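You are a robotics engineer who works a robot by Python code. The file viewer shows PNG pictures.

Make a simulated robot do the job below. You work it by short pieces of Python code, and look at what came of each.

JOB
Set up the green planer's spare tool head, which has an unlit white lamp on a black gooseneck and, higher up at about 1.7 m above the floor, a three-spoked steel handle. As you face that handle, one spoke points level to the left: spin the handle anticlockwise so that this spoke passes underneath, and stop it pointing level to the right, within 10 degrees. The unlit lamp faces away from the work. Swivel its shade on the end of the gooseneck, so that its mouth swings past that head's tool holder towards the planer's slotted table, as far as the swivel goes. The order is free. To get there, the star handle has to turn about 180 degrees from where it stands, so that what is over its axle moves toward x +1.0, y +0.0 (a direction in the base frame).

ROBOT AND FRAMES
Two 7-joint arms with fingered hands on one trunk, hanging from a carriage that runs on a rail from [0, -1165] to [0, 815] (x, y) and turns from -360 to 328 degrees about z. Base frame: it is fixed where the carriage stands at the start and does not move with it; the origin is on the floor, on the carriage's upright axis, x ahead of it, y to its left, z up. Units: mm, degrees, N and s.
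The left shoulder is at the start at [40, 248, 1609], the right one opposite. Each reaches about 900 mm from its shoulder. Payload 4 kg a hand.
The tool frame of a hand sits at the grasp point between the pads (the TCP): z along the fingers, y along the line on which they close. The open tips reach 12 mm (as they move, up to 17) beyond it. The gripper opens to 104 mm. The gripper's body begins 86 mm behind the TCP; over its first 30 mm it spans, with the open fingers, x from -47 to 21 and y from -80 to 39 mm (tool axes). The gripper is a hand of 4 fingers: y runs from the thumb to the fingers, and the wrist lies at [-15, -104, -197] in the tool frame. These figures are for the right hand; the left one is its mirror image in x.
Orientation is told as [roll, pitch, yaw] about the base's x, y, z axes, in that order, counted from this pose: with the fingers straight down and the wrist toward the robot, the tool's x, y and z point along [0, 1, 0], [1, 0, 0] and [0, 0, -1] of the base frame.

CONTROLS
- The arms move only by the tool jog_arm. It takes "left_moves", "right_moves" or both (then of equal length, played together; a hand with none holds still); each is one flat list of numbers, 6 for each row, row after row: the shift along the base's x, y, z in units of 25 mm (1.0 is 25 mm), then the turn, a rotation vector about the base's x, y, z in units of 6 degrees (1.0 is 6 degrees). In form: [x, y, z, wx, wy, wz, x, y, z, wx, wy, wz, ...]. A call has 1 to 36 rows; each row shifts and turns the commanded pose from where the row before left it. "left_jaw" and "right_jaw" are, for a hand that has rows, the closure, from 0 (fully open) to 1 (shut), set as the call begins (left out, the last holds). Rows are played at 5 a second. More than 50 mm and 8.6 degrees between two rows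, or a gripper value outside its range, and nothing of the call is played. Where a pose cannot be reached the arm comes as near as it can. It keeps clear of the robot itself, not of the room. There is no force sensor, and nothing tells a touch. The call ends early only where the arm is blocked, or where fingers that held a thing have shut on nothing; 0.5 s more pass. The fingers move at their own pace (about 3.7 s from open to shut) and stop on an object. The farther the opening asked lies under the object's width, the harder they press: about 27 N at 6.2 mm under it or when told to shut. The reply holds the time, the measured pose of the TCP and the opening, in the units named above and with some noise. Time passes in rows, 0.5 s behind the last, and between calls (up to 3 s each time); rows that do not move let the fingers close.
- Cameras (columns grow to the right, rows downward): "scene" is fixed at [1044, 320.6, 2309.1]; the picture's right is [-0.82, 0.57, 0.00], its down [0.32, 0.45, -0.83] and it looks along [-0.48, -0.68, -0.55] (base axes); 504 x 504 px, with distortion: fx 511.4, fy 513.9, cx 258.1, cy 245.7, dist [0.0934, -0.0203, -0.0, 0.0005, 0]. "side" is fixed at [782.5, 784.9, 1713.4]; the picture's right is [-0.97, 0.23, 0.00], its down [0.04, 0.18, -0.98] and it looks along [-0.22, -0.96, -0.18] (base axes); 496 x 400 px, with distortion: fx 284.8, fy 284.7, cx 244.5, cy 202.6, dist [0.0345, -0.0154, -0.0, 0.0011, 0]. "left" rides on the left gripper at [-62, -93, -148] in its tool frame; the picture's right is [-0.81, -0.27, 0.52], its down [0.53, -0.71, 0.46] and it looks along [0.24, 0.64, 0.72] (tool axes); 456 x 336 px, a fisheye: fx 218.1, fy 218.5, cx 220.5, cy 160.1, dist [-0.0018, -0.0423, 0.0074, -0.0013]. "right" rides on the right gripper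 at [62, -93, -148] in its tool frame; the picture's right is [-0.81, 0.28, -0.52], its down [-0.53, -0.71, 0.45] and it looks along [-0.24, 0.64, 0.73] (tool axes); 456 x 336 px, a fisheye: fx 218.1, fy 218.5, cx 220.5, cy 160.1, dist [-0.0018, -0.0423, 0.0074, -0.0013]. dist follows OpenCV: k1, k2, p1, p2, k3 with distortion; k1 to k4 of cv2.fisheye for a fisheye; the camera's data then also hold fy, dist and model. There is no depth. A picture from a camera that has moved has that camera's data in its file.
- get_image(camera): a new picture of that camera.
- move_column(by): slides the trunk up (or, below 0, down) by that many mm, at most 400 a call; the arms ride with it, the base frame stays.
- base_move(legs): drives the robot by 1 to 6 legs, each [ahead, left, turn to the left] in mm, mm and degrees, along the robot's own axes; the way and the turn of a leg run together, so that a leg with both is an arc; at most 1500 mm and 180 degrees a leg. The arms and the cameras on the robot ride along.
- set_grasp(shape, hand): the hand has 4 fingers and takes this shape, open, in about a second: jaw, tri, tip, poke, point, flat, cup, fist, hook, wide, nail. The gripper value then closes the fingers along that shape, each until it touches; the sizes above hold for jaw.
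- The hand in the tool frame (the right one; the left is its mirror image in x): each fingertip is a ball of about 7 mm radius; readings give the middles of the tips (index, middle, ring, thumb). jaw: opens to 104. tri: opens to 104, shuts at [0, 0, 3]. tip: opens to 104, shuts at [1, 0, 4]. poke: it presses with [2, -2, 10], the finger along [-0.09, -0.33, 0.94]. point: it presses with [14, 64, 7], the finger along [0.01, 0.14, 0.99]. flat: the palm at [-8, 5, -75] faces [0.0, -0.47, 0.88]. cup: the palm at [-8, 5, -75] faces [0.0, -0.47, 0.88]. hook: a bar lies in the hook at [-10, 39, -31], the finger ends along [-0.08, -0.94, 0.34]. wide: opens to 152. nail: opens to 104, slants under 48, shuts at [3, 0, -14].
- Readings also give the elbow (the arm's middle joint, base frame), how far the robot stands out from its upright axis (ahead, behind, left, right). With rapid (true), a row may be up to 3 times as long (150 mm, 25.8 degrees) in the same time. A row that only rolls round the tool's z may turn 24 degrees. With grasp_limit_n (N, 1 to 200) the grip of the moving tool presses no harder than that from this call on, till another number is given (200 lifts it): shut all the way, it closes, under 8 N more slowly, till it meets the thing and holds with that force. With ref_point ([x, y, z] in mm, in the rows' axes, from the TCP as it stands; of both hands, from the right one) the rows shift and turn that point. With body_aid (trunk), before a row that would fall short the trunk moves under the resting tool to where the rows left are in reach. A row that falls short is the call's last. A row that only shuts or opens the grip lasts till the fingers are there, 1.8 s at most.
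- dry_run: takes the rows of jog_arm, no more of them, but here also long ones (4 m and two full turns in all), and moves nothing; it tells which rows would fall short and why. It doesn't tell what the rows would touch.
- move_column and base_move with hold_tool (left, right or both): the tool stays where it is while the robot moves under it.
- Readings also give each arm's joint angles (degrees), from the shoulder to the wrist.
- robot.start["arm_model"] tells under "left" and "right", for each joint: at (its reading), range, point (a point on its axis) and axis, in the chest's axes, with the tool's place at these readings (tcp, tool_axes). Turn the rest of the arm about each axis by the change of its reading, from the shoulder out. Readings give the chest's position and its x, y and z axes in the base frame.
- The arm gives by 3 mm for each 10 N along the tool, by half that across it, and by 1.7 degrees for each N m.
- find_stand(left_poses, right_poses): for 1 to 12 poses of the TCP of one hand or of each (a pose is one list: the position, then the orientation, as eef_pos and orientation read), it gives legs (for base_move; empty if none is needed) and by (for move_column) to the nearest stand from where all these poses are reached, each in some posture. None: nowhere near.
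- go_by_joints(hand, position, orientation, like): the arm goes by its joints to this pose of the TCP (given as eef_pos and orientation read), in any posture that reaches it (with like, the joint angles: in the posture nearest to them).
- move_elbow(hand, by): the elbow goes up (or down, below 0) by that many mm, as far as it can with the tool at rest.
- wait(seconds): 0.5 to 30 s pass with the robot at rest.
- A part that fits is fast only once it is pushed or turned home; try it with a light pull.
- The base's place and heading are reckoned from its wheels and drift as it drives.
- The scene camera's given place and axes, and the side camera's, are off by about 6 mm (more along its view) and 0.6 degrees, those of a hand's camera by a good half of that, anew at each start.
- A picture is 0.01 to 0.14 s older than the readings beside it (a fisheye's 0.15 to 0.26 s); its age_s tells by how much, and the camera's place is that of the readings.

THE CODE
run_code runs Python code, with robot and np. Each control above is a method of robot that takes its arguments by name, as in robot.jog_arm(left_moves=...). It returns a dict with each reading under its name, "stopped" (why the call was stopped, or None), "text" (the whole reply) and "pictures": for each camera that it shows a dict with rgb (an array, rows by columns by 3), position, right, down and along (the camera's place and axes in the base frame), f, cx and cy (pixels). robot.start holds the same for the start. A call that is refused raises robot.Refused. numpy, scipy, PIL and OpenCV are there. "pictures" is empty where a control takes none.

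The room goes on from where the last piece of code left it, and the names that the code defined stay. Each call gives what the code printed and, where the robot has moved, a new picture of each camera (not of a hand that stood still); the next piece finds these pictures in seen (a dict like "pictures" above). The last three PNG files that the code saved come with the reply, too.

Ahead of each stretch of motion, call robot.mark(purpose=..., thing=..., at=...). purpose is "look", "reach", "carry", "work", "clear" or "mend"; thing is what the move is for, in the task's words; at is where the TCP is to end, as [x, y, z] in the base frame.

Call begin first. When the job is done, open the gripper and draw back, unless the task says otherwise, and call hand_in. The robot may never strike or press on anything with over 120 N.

Request:
begin()

```text
The code runs in /workdir/runs/start0.
t: 0.0
left_eef_pos: [387.8, -21.7, 981.1]
left_orientation: [0.0, 0.0, 0.0]
left_grip_width: 103.5
left_shape: jaw
left_fingertips: [[-6.6, 58.3, 3.0], [10.0, 59.5, 3.4], [29.1, 60.0, 0.4], [0.5, -59.1, 2.7]]
left_joint angles: [23.5, 14.2, -82.0, 80.1, -12.6, -64.8, 87.5]
left_elbow: [169.9, 299.2, 1315.0]
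right_eef_pos: [249.8, -297.7, 980.8]
right_orientation: [0.0, 0.0, 0.2]
right_grip_width: 103.7
right_shape: jaw
right_fingertips: [[6.2, 57.7, 2.9], [-10.3, 58.8, 3.6], [-27.8, 59.3, -1.1], [0.2, -59.4, 1.6]]
right_joint angles: [-23.8, 56.8, -43.7, 107.9, -29.9, -38.1, 89.7]
right_elbow: [-19.4, -505.5, 1421.5]
trunk travel left (down, up): [-731.0, 32.0]
robot x, y, heading: [1.2, -0.6, -0.0]
stands out: [464.0, 94.0, 369.0, 590.0]
chest position: [-0.6, -0.4, 1608.6]
chest axes: [[1.0, 0.0, 0.0], [0.0, 1.0, 0.0], [0.0, 0.0, 1.0]]
at 0 s; pictures: scene, right, left, side
```

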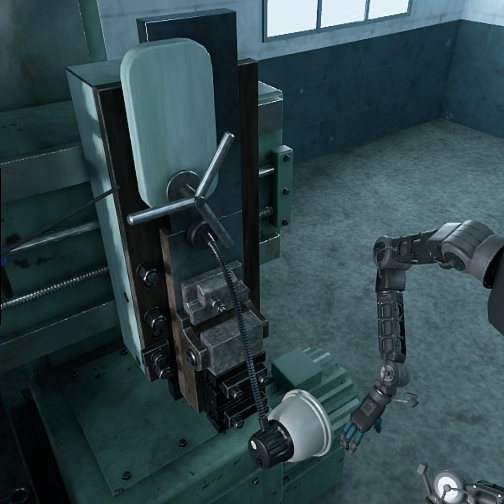

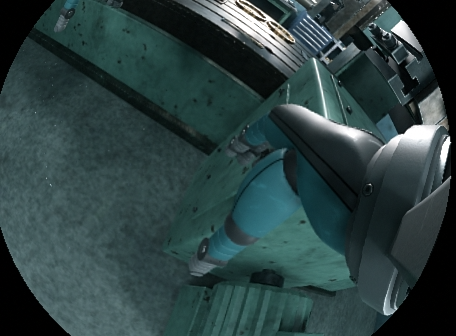

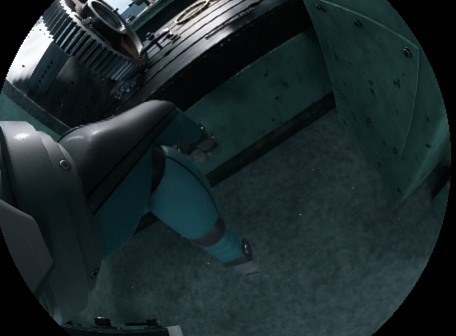

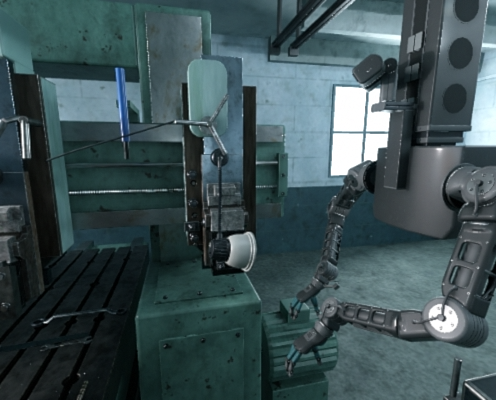

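```python
import numpy as np, cv2
from PIL import Image
S=robot.start
print(S.keys())
for k,v in S['pictures'].items():
    print(k,{a:(b if a!='rgb' else b.shape) for a,b in v.items()})
print(S['arm_model'])
def crop(p,box,sc,name):
    im=Image.fromarray(p['rgb'] if isinstance(p,dict) else p).crop(box)
    im=im.resize((im.width*sc,im.height*sc),Image.BICUBIC); im.save(name)
crop(S['pictures']['scene'],(110,110,350,490),4,'a.png')
crop(S['pictures']['side'],(150,70,290,290),6,'b.png')
```

```text
dict_keys(['stopped', 'text', 't', 'left_eef_pos', 'left_orientation', 'left_grip_width', 'left_shape', 'left_fingertips', 'left_joint angles', 'left_elbow', 'right_eef_pos', 'right_orientation', 'right_grip_width', 'right_shape', 'right_fingertips', 'right_joint angles', 'right_elbow', 'trunk travel left (down, up)', 'robot x, y, heading', 'stands out', 'chest position', 'chest axes', 'pictures', 'arm_model'])
scene {'position': array([1044. ,  320.6, 2309.1]), 'right': array([-0.8211,  0.5708,  0.    ]), 'down': array([ 0.3162,  0.4548, -0.8326]), 'along': array([-0.4752, -0.6836, -0.5539]), 'f': 511.4, 'cx': 258.1, 'cy': 245.7, 'fy': 513.9, 'dist': array([ 0.0934, -0.0203, -0.    ,  0.0005,  0.    ]), 'model': 'radial', 'age_s': 0.095, 'rgb': (504, 504, 3)}
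right {'position': array([ 158.3, -234. , 1128. ]), 'right': array([ 0.2756, -0.8104,  0.5171]), 'down': array([-0.7133, -0.533 , -0.4552]), 'along': array([ 0.6444, -0.2433, -0.7249]), 'f': 218.1, 'cx': 220.5, 'cy': 160.1, 'fy': 218.5, 'dist': array([-0.0018, -0.0423,  0.0074, -0.0013]), 'model': 'fisheye', 'age_s': 0.196, 'rgb': (336, 456, 3)}
left {'position': array([ 294.6,  -83.1, 1129.2]), 'right': array([-0.2751, -0.8098, -0.5181]), 'down': array([-0.7139,  0.5331, -0.4542]), 'along': array([ 0.644 ,  0.2449, -0.7248]), 'f': 218.1, 'cx': 220.5, 'cy': 160.1, 'fy': 218.5, 'dist': array([-0.0018, -0.0423,  0.0074, -0.0013]), 'model': 'fisheye', 'age_s': 0.181, 'rgb': (336, 456, 3)}
side {'position': array([ 782.5,  784.9, 1713.4]), 'right': array([-0.9741,  0.2262,  0.    ]), 'down': array([ 0.0417,  0.1794, -0.9829]), 'along': array([-0.2224, -0.9574, -0.1842]), 'f': 284.8, 'cx': 244.5, 'cy': 202.6, 'fy': 284.7, 'dist': array([ 0.0345, -0.0154, -0.    ,  0.0011,  0.    ]), 'model': 'radial', 'age_s': 0.064, 'rgb': (400, 496, 3)}
{'left': {'at': [23.49, 14.18, -81.97, 80.15, -12.65, -64.84, 87.51], 'range': [[-66.0, 170.0], [-23.0, 147.0], [-147.0, 147.0], [2.0, 144.0], [-164.0, 164.0], [-115.0, 115.0], [-172.0, 172.0]], 'point': [[40.0, 176.5, 0.0], [40.0, 248.3, 0.0], [77.6, 272.1, -86.5], [172.3, 298.2, -293.6], [215.2, 209.0, -355.3], [283.9, -7.1, -431.0], [317.0, -7.1, -474.9]], 'axis': [[0.0, -1.0, 0.0], [0.9172, 0.0, 0.3985], [-0.3864, -0.2449, 0.8892], [-0.8945, -0.1354, -0.426], [-0.2875, 0.904, 0.3165], [-0.7979, -0.0433, -0.6012], [-0.6018, -0.0007, 0.7987]], 'slides': [False, False, False, False, False, False, False], 'tcp': [388.3, -21.9, -628.2], 'tool_axes': [[-0.0003, 1.0, 0.0006], [1.0, 0.0003, -0.0001], [-0.0001, 0.0006, -1.0]]}, 'right': {'at': [-23.75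, 56.78, -43.75, 107.87, -29.87, -38.1, 89.74], 'range': [[-66.0, 170.0], [-23.0, 147.0], [-147.0, 147.0], [2.0, 144.0], [-164.0, 164.0], [-115.0, 115.0], [-172.0, 172.0]], 'point': [[40.0, -176.5, 0.0], [40.0, -248.3, 0.0], [18.5, -329.7, -48.8], [-18.4, -508.1, -187.9], [32.6, -459.6, -280.9], [146.2, -312.0, -430.8], [179.3, -312.0, -474.7]], 'axis': [[0.0, -1.0, 0.0], [-0.9153, 0.0, 0.4028], [-0.2206, -0.8366, -0.5014], [0.8763, -0.3957, 0.2746], [0.4752, 0.6172, -0.6271], [0.7991, -0.0045, 0.6012], [0.6012, 0.0002, -0.7991]], 'slides': [False, False, False, False, False, False, False], 'tcp': [250.5, -297.0, -628.1], 'tool_axes': [[-0.0002, 1.0, 0.0001], [1.0, 0.0002, -0.0008], [-0.0008, 0.0001, -1.0]]}}
at 0 s; pictures: a.png, b.png
```

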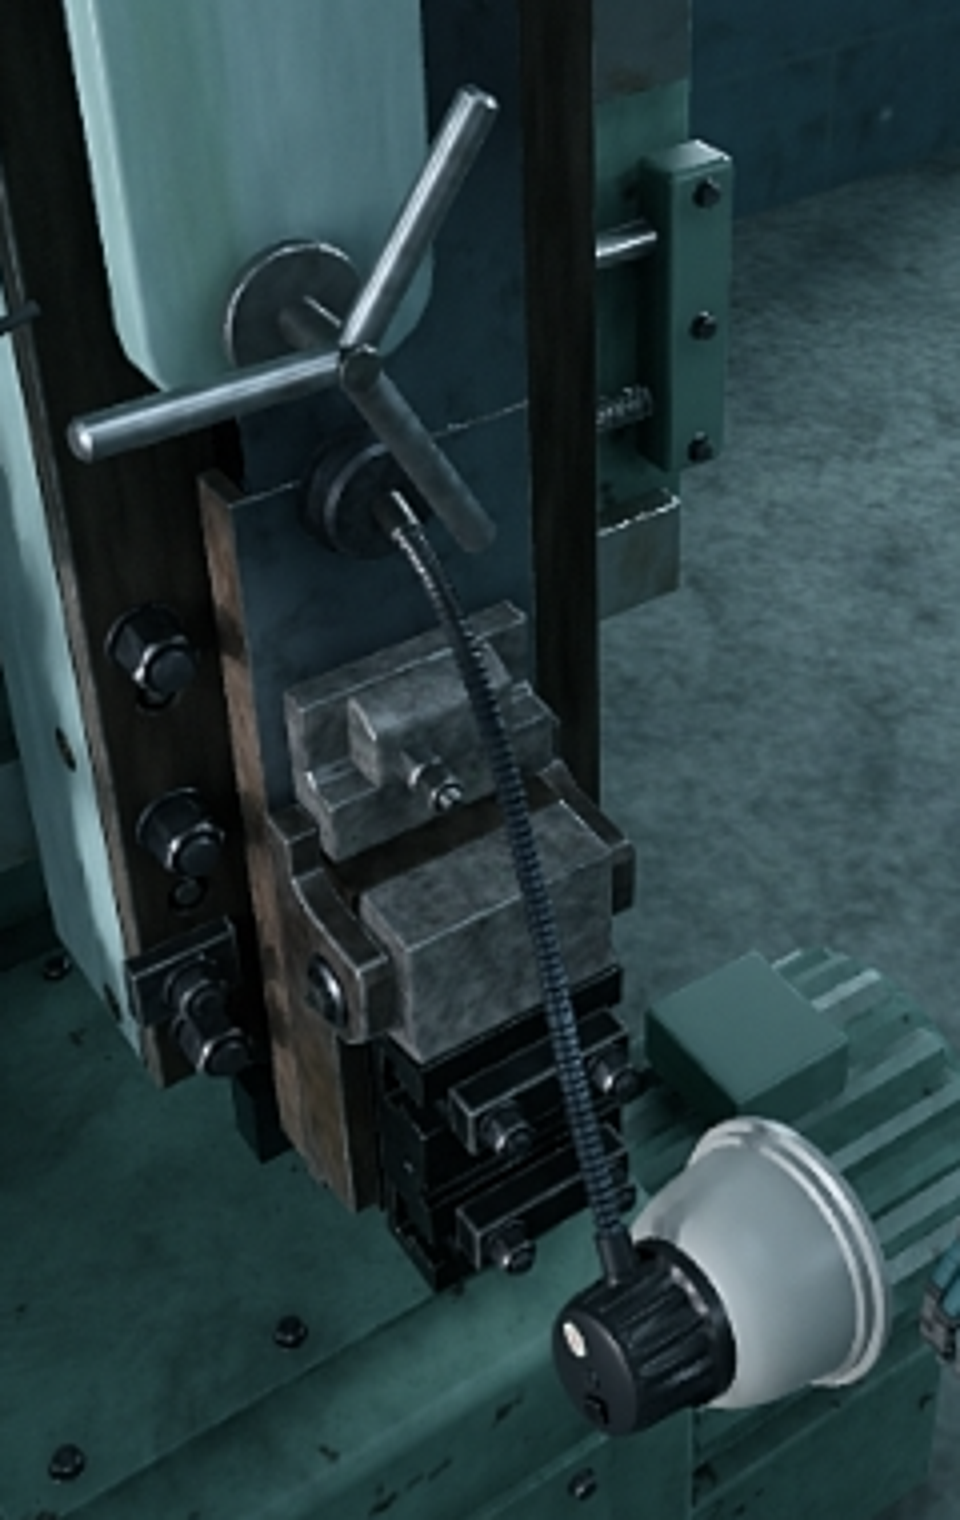

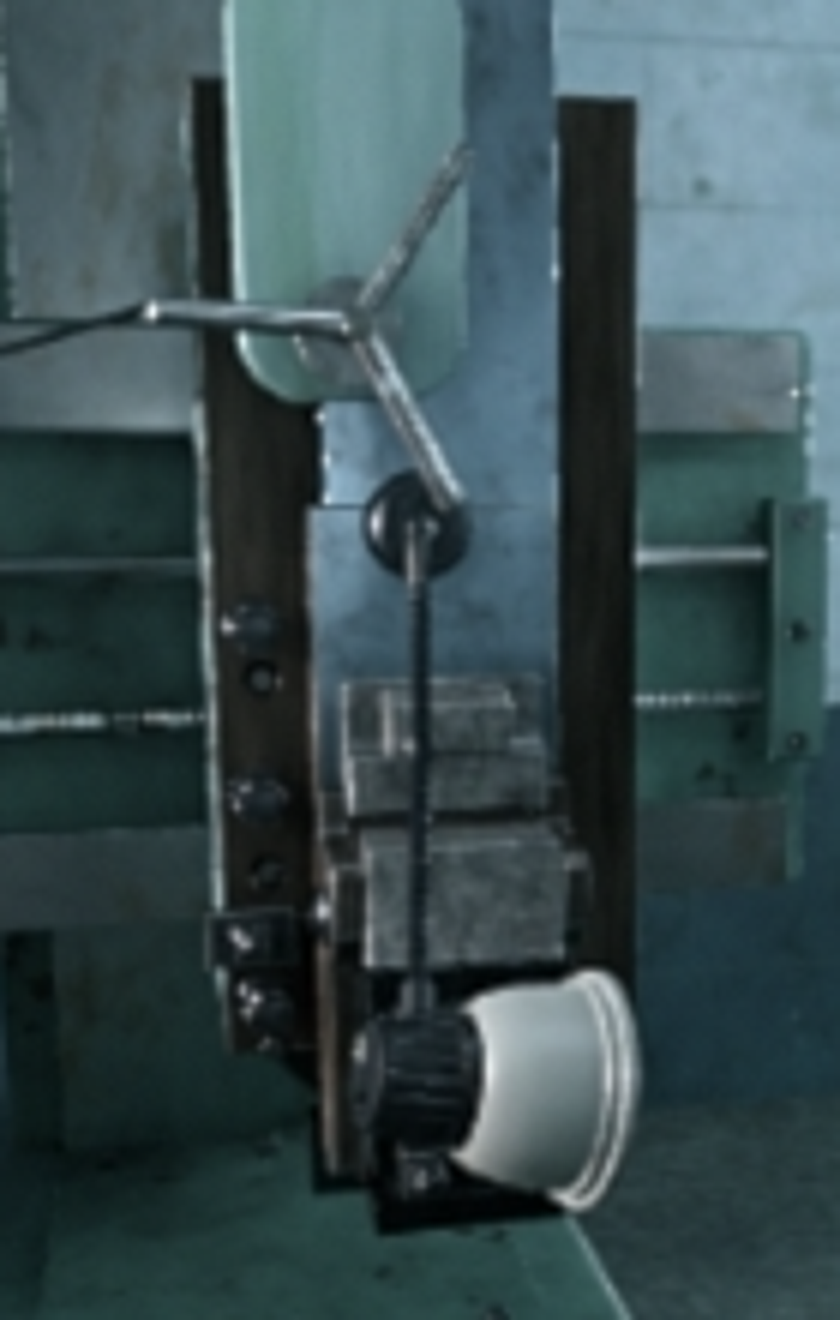

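```python
from scipy.spatial.transform import Rotation as Rot
def camK(p): return np.array([[p['f'],0,p['cx']],[0,p['fy'],p['cy']],[0,0,1.]])
def camR(p): return np.array([p['right'],p['down'],p['along']],float)
def ray(p,uv):
    pt=np.array([[uv]],float)
    if p['model']=='fisheye': n=cv2.fisheye.undistortPoints(pt,camK(p),np.array(p['dist'],float))[0,0]
    else: n=cv2.undistortPoints(pt,camK(p),np.array(p['dist'],float))[0,0]
    d=camR(p).T@np.array([n[0],n[1],1.]); return np.array(p['position'],float),d/np.linalg.norm(d)
def proj(p,X):
    X=np.atleast_2d(np.array(X,float)); c=(X-p['position'])@camR(p).T
    if p['model']=='fisheye':
        r=np.hypot(c[:,0],c[:,1]); th=np.arctan2(r,c[:,2]); k=p['dist']
        td=th*(1+k[0]*th**2+k[1]*th**4+k[2]*th**6+k[3]*th**8)
        return np.c_[p['cx']+p['f']*td*c[:,0]/np.maximum(r,1e-9),p['cy']+p['fy']*td*c[:,1]/np.maximum(r,1e-9)]
    return cv2.projectPoints(c,np.zeros(3),np.zeros(3),camK(p),np.array(p['dist'],float))[0][:,0]
def tri(obs):
    A=np.zeros((3,3));b=np.zeros(3);rs=[]
    for p,uv in obs:
        o,d=ray(p,uv);M=np.eye(3)-np.outer(d,d);A+=M;b+=M@o;rs.append((o,M))
    X=np.linalg.solve(A,b); return X,[round(float(np.linalg.norm(M@(X-o))),1) for o,M in rs]
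sc=S['pictures']['scene'];sd=S['pictures']['side']
A=lambda x,y:(110+(x+.5)/4-.5,110+(y+.5)/4-.5)
B=lambda x,y:(150+(x+.5)/6-.5,70+(y+.5)/6-.5)
pts={'hub':((360,366),(354,326)),'tipL':((84,440),(150,311)),'tipU':((479,100),(462,155)),'tipD':((478,538),(455,502)),
'flange':((297,316),(347,335)),'gbase':((385,503),(417,527)),'neckend':((617,1258),(416,995)),'capback':((590,1368),(368,1085)),
'rimtop':((757,1120),(592,970)),'rimbot':((830,1385),(578,1210)),
'blockTL':((410,945),(368,852)),'blockBL':((418,1060),(369,966)),'blockTR':((610,853),(566,842)),'nut':((512,1253),(425,1178))}
for k,(a,b) in pts.items():
    X,e=tri([(sc,A(*a)),(sd,B(*b))]);print(k,X.round(1),e)
# average several pictures for less grain
def avg(cam,n=6):
    ps=[robot.get_image(camera=cam)['pictures'][cam] for i in range(n)]
    p=dict(ps[-1]);p['rgb']=np.mean([q['rgb'] for q in ps],0).round().astype(np.uint8);return p
sc0=avg('scene');sd0=avg('side')
def gam(p,g=0.6):
    a=p['rgb'] if isinstance(p,dict) else p
    return (255*(a/255.)**g).astype(np.uint8)
crop(gam(sc0),(0,0,504,504),2,'a.png');crop(gam(sd0),(0,0,496,400),3,'b.png');crop(gam(sc0),(230,370,350,490),8,'c.png')
```

```text
hub [ 640.9 -470.1 1822.5] [7.7, 7.7]
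tipL [ 781.5 -471.1 1828.5] [6.6, 6.6]
tipU [ 563.2 -474.7 1940.1] [5.8, 5.8]
tipD [ 572.9 -472.4 1697.9] [4.2, 4.2]
flange [ 639.6 -537.  1821.2] [7.2, 7.2]
gbase [ 586.6 -555.8 1679.2] [7.4, 7.4]
neckend [ 639.  -245.7 1394.6] [3.7, 3.7]
capback [ 669.8 -229.3 1344.8] [6.2, 6.2]
rimtop [ 519.  -276.  1393.5] [2.0, 2.0]
rimbot [ 541.5 -185.8 1271. ] [11.3, 11.3]
blockTL [ 640.6 -458.9 1443.1] [7.6, 7.6]
blockBL [ 643.4 -451.  1357. ] [6.6, 6.6]
blockTR [ 493.1 -459.2 1441.6] [3.5, 3.5]
nut [ 610.4 -403.  1205.8] [6.7, 6.7]
at 0 s; pictures: a.png, b.png, c.png
```

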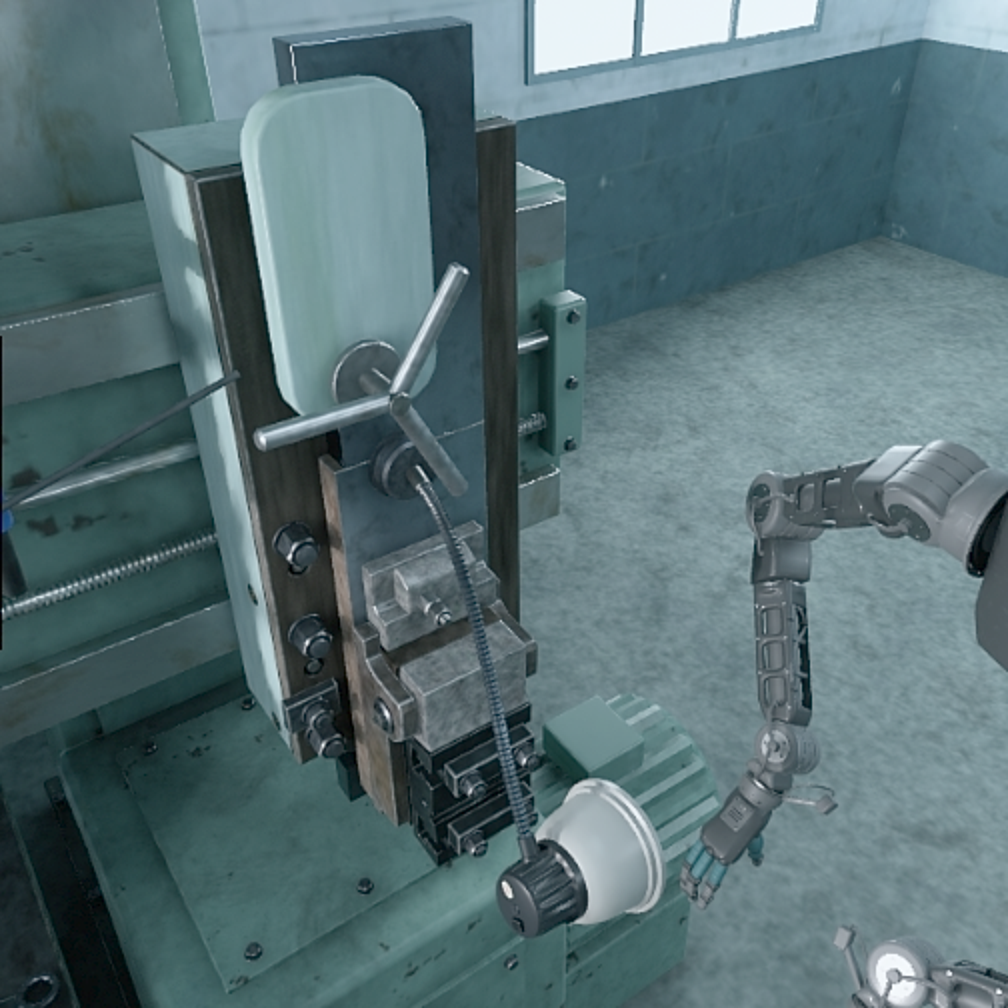

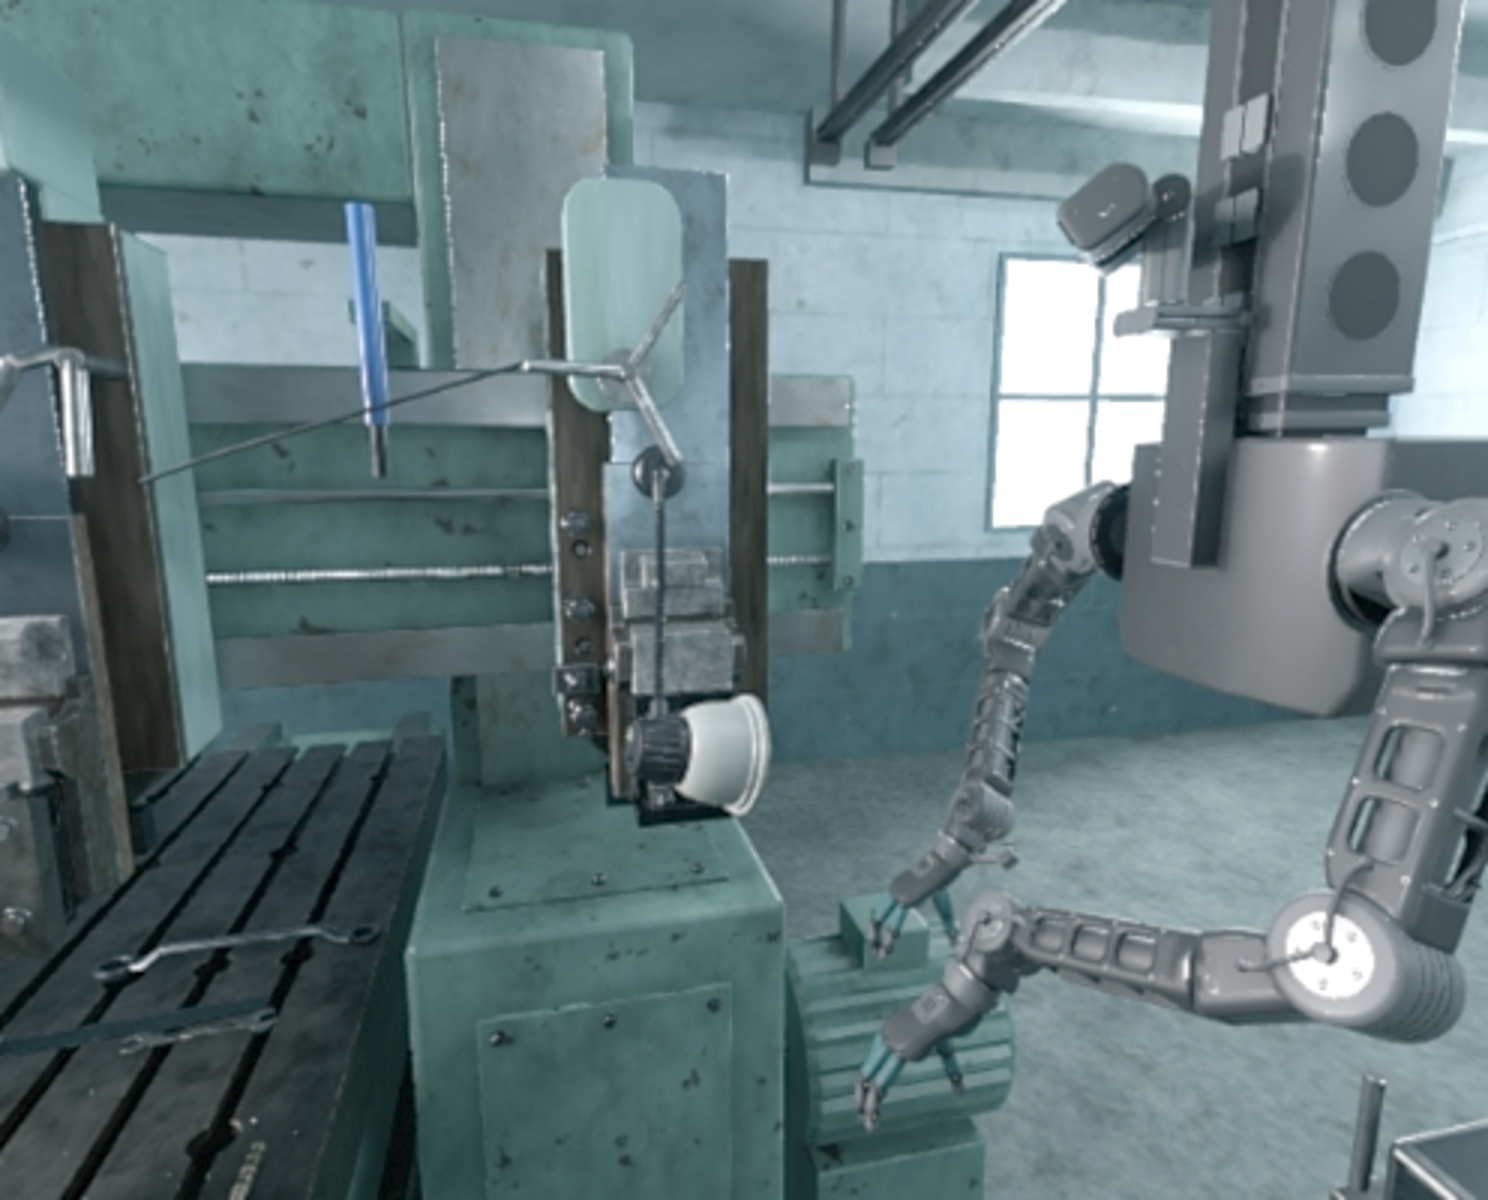

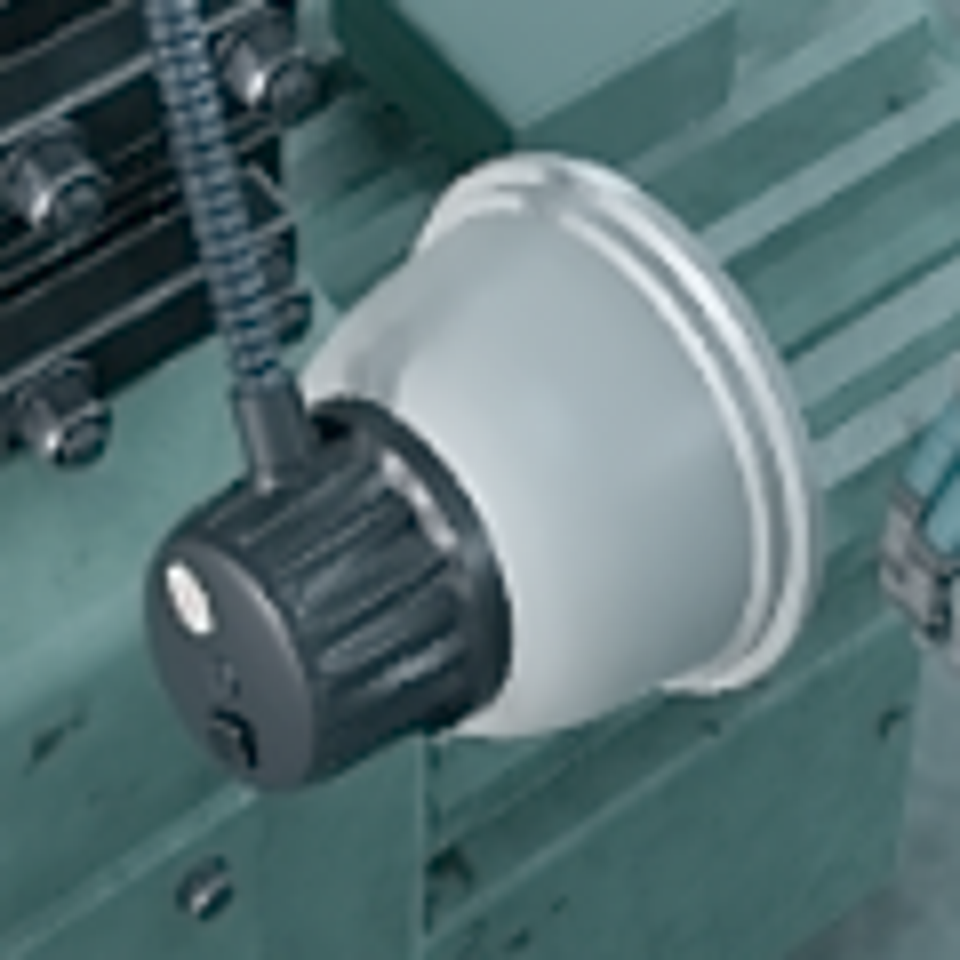

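```python
from PIL import ImageDraw
R0=np.array([[0,1,0],[1,0,0],[0,0,-1.]]).T
def ori2R(o): return Rot.from_euler('xyz',o,degrees=True).as_matrix()@R0
def R2ori(R): return Rot.from_matrix(R@R0.T).as_euler('xyz',degrees=True)
def tips(r,h): return np.array(r[h+'_eef_pos'])+np.array(r[h+'_fingertips'])@ori2R(r[h+'_orientation']).T
def show(p,box,s,name,pts=None,lines=None,g=0.6,grid=0):
    im=Image.fromarray(gam(p,g)).crop(box); im=im.resize((im.width*s,im.height*s),Image.BICUBIC); d=ImageDraw.Draw(im)
    T=lambda uv:((uv[0]+.5-box[0])*s-.5,(uv[1]+.5-box[1])*s-.5)
    if grid:
        for u in range((box[0]//grid+1)*grid,box[2],grid):
            x=T((u,0))[0]; d.line([(x,0),(x,8)],fill='yellow'); d.text((x+2,8),str(u),fill='yellow')
        for v in range((box[1]//grid+1)*grid,box[3],grid):
            y=T((0,v))[1]; d.line([(0,y),(8,y)],fill='yellow'); d.text((10,y-5),str(v),fill='yellow')
    if pts is not None:
        for uv in proj(p,pts):
            x,y=T(uv); d.ellipse([x-3,y-3,x+3,y+3],outline='red')
    if lines is not None:
        for L in lines: d.line([T(uv) for uv in proj(p,L)],fill='red')
    im.save(name); return im
tp=np.r_[tips(S,'left'),tips(S,'right')]
show(sc0,(325,350,445,470),8,'a.png',tp,grid=10)
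show(sd0,(270,270,360,390),9,'b.png',tp,grid=10)
show(sd0,(195,215,265,285),14,'c.png',grid=10)
print('rod end',tri([(sc,(119,188)),(sd,(174,122))]))
print('blue bottom',tri([(sc,(0,262)),(sd,(125,141))]))
```

```text
rod end (array([ 773.38727189, -564.84872213, 1840.64374459]), [19.3, 19.3])
blue bottom (array([ 995.11296627, -590.30350924, 1750.54810008]), [8.7, 8.7])
at 0 s; pictures: a.png, b.png, c.png
```

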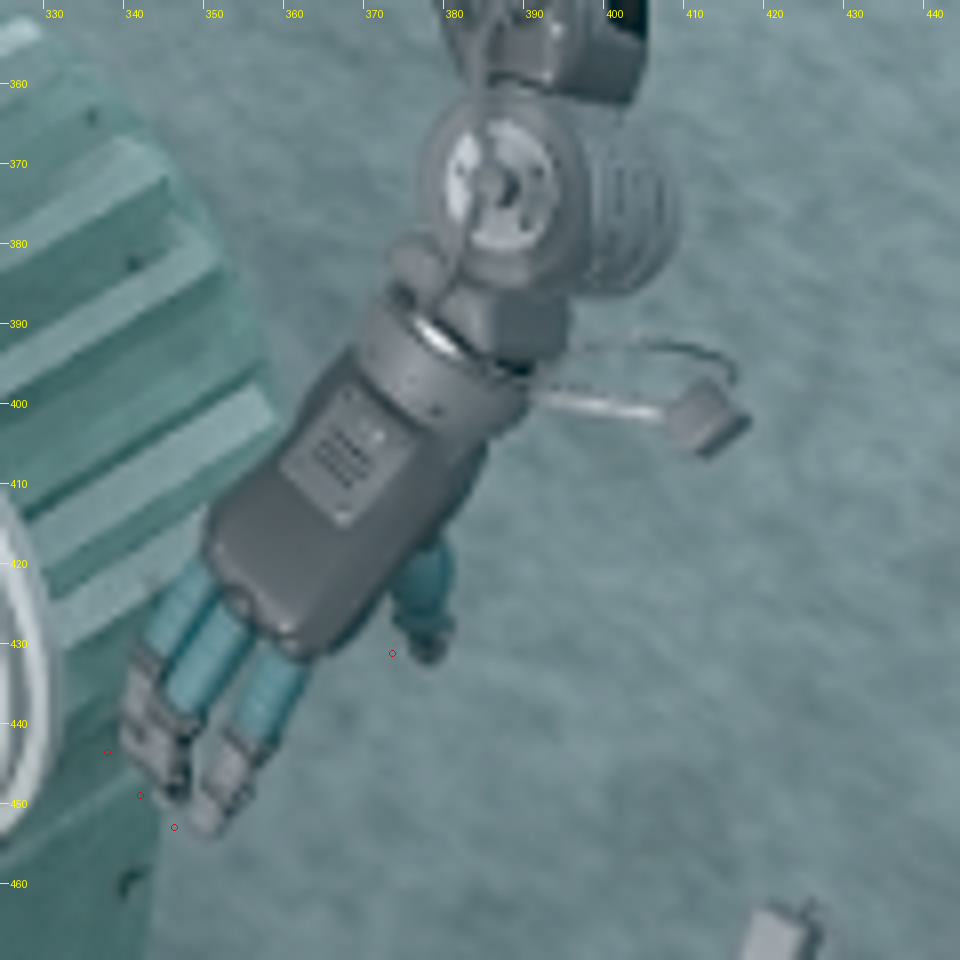

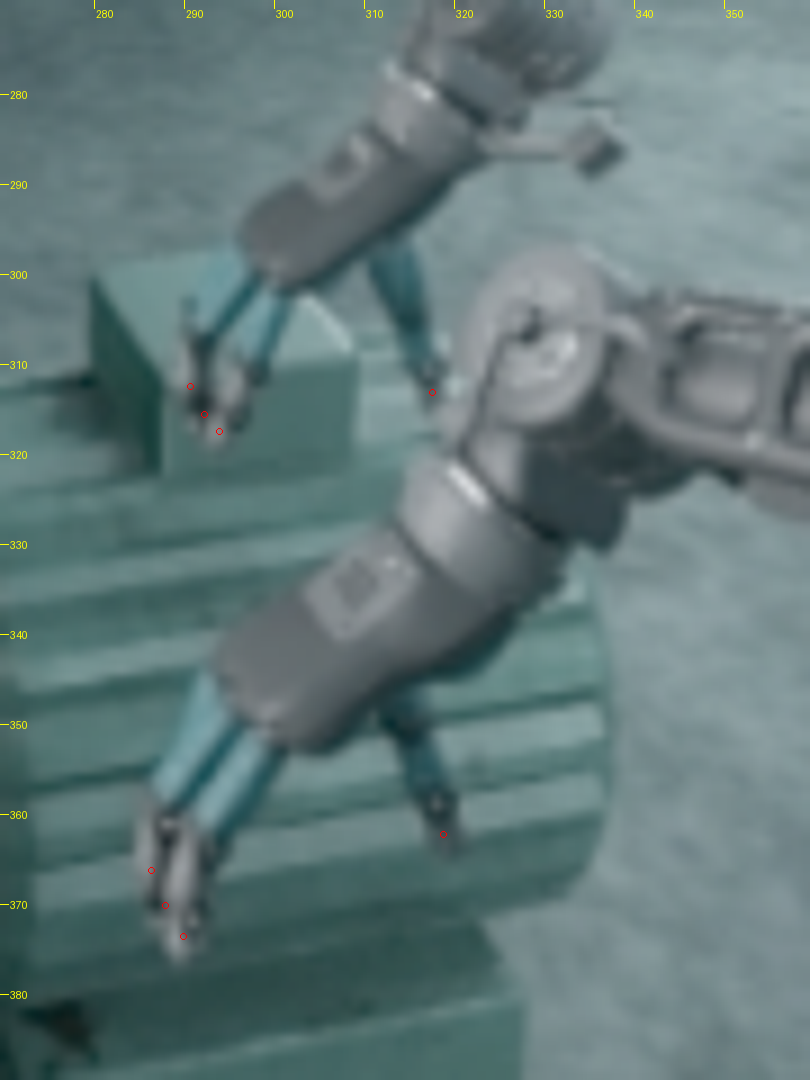

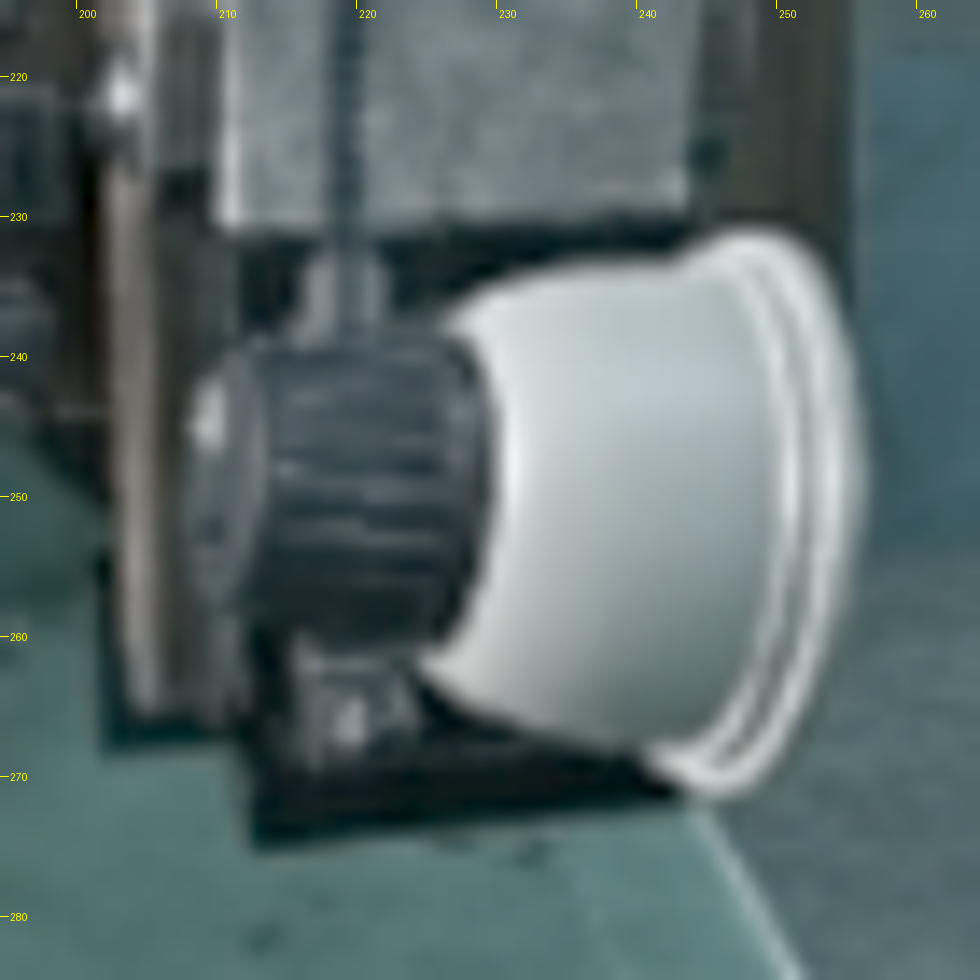

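```python
from scipy.optimize import least_squares
def adj(p,x):
    q=dict(p);R=Rot.from_rotvec(np.radians(x[3:6])).as_matrix()
    q['position']=np.array(p['position'])+x[:3]
    for k in('right','down','along'): q[k]=R@np.array(p[k])
    return q
def px(box,s): return lambda x,y:(box[0]+(x+.5)/s-.5,box[1]+(y+.5)/s-.5)
a8=px((325,350),8);b9=px((270,270),9)
tl,tr=tips(S,'left'),tips(S,'right')
known=[(0,tr[0],a8(208,820)),(0,tr[1],a8(174,789)),(0,tr[3],a8(427,647)),
 (1,tl[0],b9(180,943)),(1,tl[3],b9(447,838)),(1,tr[0],b9(218,433)),(1,tr[3],b9(434,393))]
corr=[(A(*pts[k][0]),B(*pts[k][1])) for k in ['hub','tipL','tipU','tipD','flange','neckend','capback','blockTL','blockTR','nut']]
s2=px((0,0),2);s3=px((0,0),3)
corr+=[(s2(471,24),s3(727,173)),(s2(514,121),s3(767,260)),(s2(195,180),s3(546,251)),(s2(574,383),s3(849,525)),(s2(254,951),s3(496,891)),(s2(365,885),s3(599,879)),(s2(918,40),None)][:-1]
def res(x):
    c=[adj(sc,x[:6]),adj(sd,x[6:12])];r=list(x[:12]/np.array([5,5,5,.4,.4,.4]*2))
    for i,X,uv in known: r+=list((proj(c[i],X)[0]-uv)/0.7)
    P=x[12:].reshape(-1,3)
    for X,(u,v) in zip(P,corr): r+=list((proj(c[0],X)[0]-u)/.7)+list((proj(c[1],X)[0]-v)/.6)
    return np.array(r)
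x0=np.r_[np.zeros(12),np.concatenate([tri([(sc,u),(sd,v)])[0] for u,v in corr])]
f=least_squares(res,x0,loss='soft_l1');XC=f.x[:12];print(XC.round(2));print(f.x[12:].reshape(-1,3).round(1));print(f.fun.round(1))
SC=adj(sc0,XC[:6]);SD=adj(sd0,XC[6:])
c8=px((230,370),8);c14=px((195,215),14)
def circ(c,n,r,N=200):
    n=np.array(n,float)/np.linalg.norm(n);u=np.cross(n,[0.01,0.02,1.]);u/=np.linalg.norm(u);v=np.cross(n,u);t=np.linspace(0,2*np.pi,N)
    return np.array(c)+r*(np.outer(np.cos(t),u)+np.outer(np.sin(t),v))
def dpoly(P,uv):
    a=P[:-1];d=P[1:]-a;t=np.clip(((uv-a)*d).sum(1)/np.maximum((d*d).sum(1),1e-12),0,1);return np.min(np.linalg.norm(a+t[:,None]*d-uv,axis=1))
rimS=[c8(*p) for p in [(420,240),(450,188),(490,160),(540,151),(600,167),(680,225),(750,310),(800,410),(822,510),(812,600),(780,665),(735,694),(690,696)]]
rimD=[c14(*p) for p in [(700,252),(750,229),(800,248),(845,330),(868,470),(850,600),(815,700),(770,772),(720,797),(670,782)]]
def dirv(az,el): az,el=np.radians([az,el]);return np.array([np.cos(az)*np.cos(el),np.sin(az)*np.cos(el),np.sin(el)])
def rr(x):
    C=circ(x[:3],dirv(x[3],x[4]),x[5]);a=proj(SC,C);b=proj(SD,C)
    return [dpoly(a,np.array(u)) for u in rimS]+[dpoly(b,np.array(u)) for u in rimD]
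g=least_squares(rr,[530,-250,1330,190,0,75]);print('rim',g.x.round(1),np.round(g.fun,1));rim0=g.x
cb=tri([(SC,c8(226,668)),(SD,c14(226,487))]);print('capback',cb, (g.x[:3]-cb[0]),np.linalg.norm(g.x[:3]-cb[0]))
print('collar top',tri([(SC,c8(264,385)),(SD,c14(346,258))]),'collar bottom',tri([(SC,c8(286,470)),(SD,c14(343,335))]))
# gooseneck: scene centre line against the side's centre line
sideline=np.array([B(417,527),B(419,600),B(421,700),B(421,800),B(420,900),B(418,985)])
for q in [(400,520),(425,570),(460,640),(490,730),(520,850),(550,980),(580,1110),(605,1220)]:
    o,d=ray(SC,A(*q));ts=np.arange(900,1400,1.);uv=proj(SD,o+ts[:,None]*d);e=[dpoly(sideline,u) for u in uv];i=np.argmin(e);print((o+ts[i]*d).round(0),round(e[i],2))
```

```text
[ 0.84 -0.42  0.1  -0.05 -0.26  0.34  1.68 -3.1   0.52 -0.11 -0.2  -0.24]
[[ 640.6 -476.4 1822.5]
 [ 782.6 -476.1 1829.1]
 [ 563.  -481.5 1939.8]
 [ 575.4 -478.1 1697. ]
 [ 639.9 -543.5 1821.2]
 [ 642.9 -249.9 1394.2]
 [ 672.6 -233.9 1344.5]
 [ 642.6 -464.7 1442.5]
 [ 497.2 -464.9 1440.1]
 [ 613.8 -408.9 1204.6]
 [ 470.6 -595.  2126. ]
 [ 390.4 -641.6 2016.5]
 [ 745.6 -647.8 2012.8]
 [ 180.  -791.  1570. ]
 [ 869.4 -578.5  999.8]
 [ 700.  -582.8  997.4]]
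[  0.2  -0.1   0.   -0.1  -0.7   0.9   0.3  -0.6   0.1  -0.3  -0.5  -0.6
   0.   -0.    0.   -0.1   0.   -0.   -3.7 -10.2   0.2   0.3   0.5   0.6
  -0.    0.5  -0.4   0.3   1.   -0.4  -0.1   0.1   0.3  -0.2   0.   -0.
  -0.1   0.1   0.4  -0.3  -1.1   0.5  -0.2   0.2   0.4  -0.2   0.4  -0.3
  -0.9   0.4  -0.3   0.3   0.7  -0.3  -0.3   0.3   0.7  -0.3   0.5  -0.4
  -1.5   0.5  -0.2   0.1   0.3  -0.1   0.3  -0.2  -0.6   0.4  -0.3   0.2
   0.6  -0.4   0.3  -0.2  -1.    0.4  -0.4   0.3   0.9  -0.5   0.1  -0.1
  -0.3   0.1  -0.1   0.1   0.2  -0.1]
rim [ 533.9 -243.2 1326.1  188.5  -13.3   77.1] [0.4 0.3 0.1 0.2 0.2 0.2 0.2 0.1 0.1 0.5 0.1 0.2 0.1 0.8 0.3 0.1 0.1 0.6
 0.3 0.1 0.2 0.1 0.6]
capback (array([ 675.44958171, -226.63501261, 1350.99998904]), [0.2, 0.2]) [-141.53694588  -16.57524419  -24.89281555] 144.66201310076565
collar top (array([ 638.66901294, -260.43025275, 1400.77800134]), [1.0, 1.0]) collar bottom (array([ 641.62536955, -246.41658626, 1383.63257763]), [0.8, 0.8])
[ 590. -541. 1680.] 0.51
[ 597. -501. 1671.] 0.02
[ 604. -454. 1655.] 0.02
[ 609. -418. 1620.] 0.03
[ 615. -382. 1564.] 0.0
[ 622. -344. 1503.] 0.03
[ 629. -306. 1444.] 0.02
[ 636. -271. 1396.] 0.04
at 0 s; pictures: none, as the robot has not moved
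```

```python
known[3]=(1,tl[2],b9(180,943))
f=least_squares(res,x0,loss='soft_l1');XC=f.x[:12];print(XC.round(2));PP=f.x[12:].reshape(-1,3);print(PP[:5].round(1))
SC=adj(sc0,XC[:6]);SD=adj(sd0,XC[6:])
g=least_squares(rr,rim0);rim0=g.x;print('rim',rim0.round(1))
cb=tri([(SC,c8(226,668)),(SD,c14(226,487))])[0];print(cb)
AM=S['arm_model']
def fk(h,q,full=False):
    m=AM[h];R=np.eye(3);t=np.zeros(3);P=[];Ax=[]
    for i in range(7):
        p=np.array(m['point'][i]);a=np.array(m['axis'][i]);a=a/np.linalg.norm(a)
        P.append(R@p+t);Ax.append(R@a)
        Ri=Rot.from_rotvec(a*np.radians(q[i]-m['at'][i])).as_matrix()
        t=R@(p-Ri@p)+t;R=R@Ri
    T=R@np.array(m['tcp'])+t;RT=R@np.array(m['tool_axes']).T
    return (T,RT,np.array(P),np.array(Ax)) if full else (T,RT)
def ik(h,p,R,q0,it=60,mid=0.03):
    rg=np.array(AM[h]['range']);q=np.array(q0,float);c=rg.mean(1);w=(rg[:,1]-rg[:,0])/2
    for k in range(it):
        T,RT,P,Ax=fk(h,q,True);e=np.r_[(p-T)/300,Rot.from_matrix(R@RT.T).as_rotvec()]
        J=np.r_[np.cross(Ax,T-P).T/300,Ax.T];Ji=J.T@np.linalg.inv(J@J.T+1e-3*np.eye(6))
        dq=Ji@e
        if k<it-6: dq+=(np.eye(7)-Ji@J)@(-mid*4*((q-c)/w)**3)
        n=np.abs(dq).max();dq*=min(1,0.3/max(n,1e-9));q=np.clip(q+np.degrees(dq),rg[:,0],rg[:,1])
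    T,RT=fk(h,q);return q,np.linalg.norm(T-p)+5*np.degrees(Rot.from_matrix(R@RT.T).magnitude())
def unit(v): v=np.array(v,float);return v/np.linalg.norm(v)
def RA(a,deg): return Rot.from_rotvec(unit(a)*np.radians(deg)).as_matrix()
def frame(y,z): z=unit(z);y=unit(y-np.dot(y,z)*z);return np.c_[np.cross(y,z),y,z]
HUB=np.array([641,-482,1822.]);ph=lambda d:np.array([np.sin(np.radians(d)),0,np.cos(np.radians(d))])
ax=unit([-0.11,-0.55,0.83]);d0=dirv(rim0[3],rim0[4]);d0=unit(d0-d0@ax*ax);LC=cb+35*d0;print('LC',LC,d0)
def hpath(phi,sg,r=75): return [(HUB+r*ph(phi+t),frame(sg*ph(phi+t+90),[0,-1,0])) for t in np.linspace(0,180,7)]
def lpath(sg=1): return [(LC,frame(sg*np.cross(ax,RA(ax,t)@d0),ax)) for t in np.linspace(0,180,7)]
def tochest(P,y0,hd,zc):
    Rz=RA([0,0,1],hd);return [(Rz.T@(p-np.array([0,y0,zc])),Rz.T@R) for p,R in P]
def wristd(h,P):
    sh=np.array(AM[h]['point'][1]);w=np.array([-15 if h=='right' else 15,-104,-197.]);out=[]
    for p,R in P:
        v=p+R@w-sh;out.append((round(np.linalg.norm(v)),round(np.degrees(np.arccos(unit(v)@(R@[0,.6,.8]))))))
    return out
for h,y0,hd in [('right',0,0),('right',200,0),('right',250,20),('right',200,40),('left',0,-45),('left',-150,-45),('left',-100,-70)]:
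    print(h,y0,hd)
    for nm,P in [('L',hpath(90,-1)),('D',hpath(-150,1)),('lamp',lpath())]:
        print('   ',nm,wristd(h,tochest(P,y0,hd,1609)))
```

```text
[ 1.2  -0.55 -0.39  0.01 -0.2   0.43 -0.34 -1.5  -0.16 -0.07 -0.09 -0.11]
[[ 641.4 -477.3 1821.3]
 [ 783.5 -476.8 1827.8]
 [ 564.  -482.5 1938.9]
 [ 576.  -479.2 1695.7]
 [ 640.9 -544.5 1820. ]]
rim [ 533.2 -244.1 1324.1  188.6  -13.2   77.2]
[ 674.90069062 -227.35696902 1348.86526136]
LC [ 641.19352428 -232.5171896  1340.97862327] [-0.9630619  -0.14743487 -0.22533252]
right 0 0
    L [(671, 82), (609, 65), (553, 52), (521, 51), (527, 66), (568, 86), (628, 105)]
    D [(652, 116), (581, 100), (524, 80), (501, 59), (525, 49), (583, 56), (654, 71)]
    lamp [(748, 113), (712, 103), (692, 99), (696, 102), (721, 112), (760, 126), (801, 141)]
right 200 0
    L [(711, 69), (653, 50), (600, 33), (571, 31), (577, 49), (615, 71), (670, 90)]
    D [(693, 100), (627, 85), (574, 64), (553, 41), (575, 29), (628, 39), (695, 57)]
    lamp [(717, 99), (683, 90), (673, 89), (689, 96), (727, 110), (774, 125), (817, 141)]
right 250 20
    L [(668, 62), (614, 42), (567, 23), (543, 23), (551, 44), (588, 66), (640, 84)]
    D [(651, 91), (590, 76), (543, 54), (528, 30), (551, 18), (603, 34), (664, 53)]
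    lamp [(652, 93), (623, 86), (620, 88), (644, 98), (687, 113), (735, 129), (775, 143)]
right 200 40
    L [(613, 58), (561, 38), (517, 18), (496, 21), (507, 44), (545, 66), (597, 84)]
    D [(596, 88), (538, 72), (495, 49), (484, 25), (509, 15), (561, 34), (620, 54)]
    lamp [(599, 94), (573, 88), (574, 91), (602, 101), (646, 116), (693, 132), (730, 145)]
left 0 -45
    L [(690, 53), (638, 35), (589, 13), (559, 13), (560, 37), (590, 59), (639, 76)]
    D [(668, 80), (622, 65), (584, 45), (567, 22), (577, 5), (610, 27), (655, 47)]
    lamp [(597, 84), (591, 79), (615, 85), (659, 98), (710, 113), (753, 128), (779, 141)]
left -150 -45
    L [(608, 61), (548, 42), (490, 22), (454, 20), (454, 44), (491, 68), (548, 86)]
    D [(582, 90), (529, 74), (484, 53), (463, 29), (475, 17), (515, 34), (568, 55)]
    lamp [(568, 98), (555, 91), (570, 94), (606, 103), (652, 117), (694, 132), (723, 145)]
left -100 -70
    L [(548, 63), (486, 44), (427, 23), (391, 23), (395, 48), (436, 73), (497, 90)]
    D [(522, 92), (467, 76), (421, 53), (402, 29), (418, 20), (461, 39), (516, 59)]
    lamp [(536, 103), (523, 97), (537, 99), (571, 108), (614, 121), (653, 135), (681, 149)]
at 0 s; pictures: none, as the robot has not moved
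```

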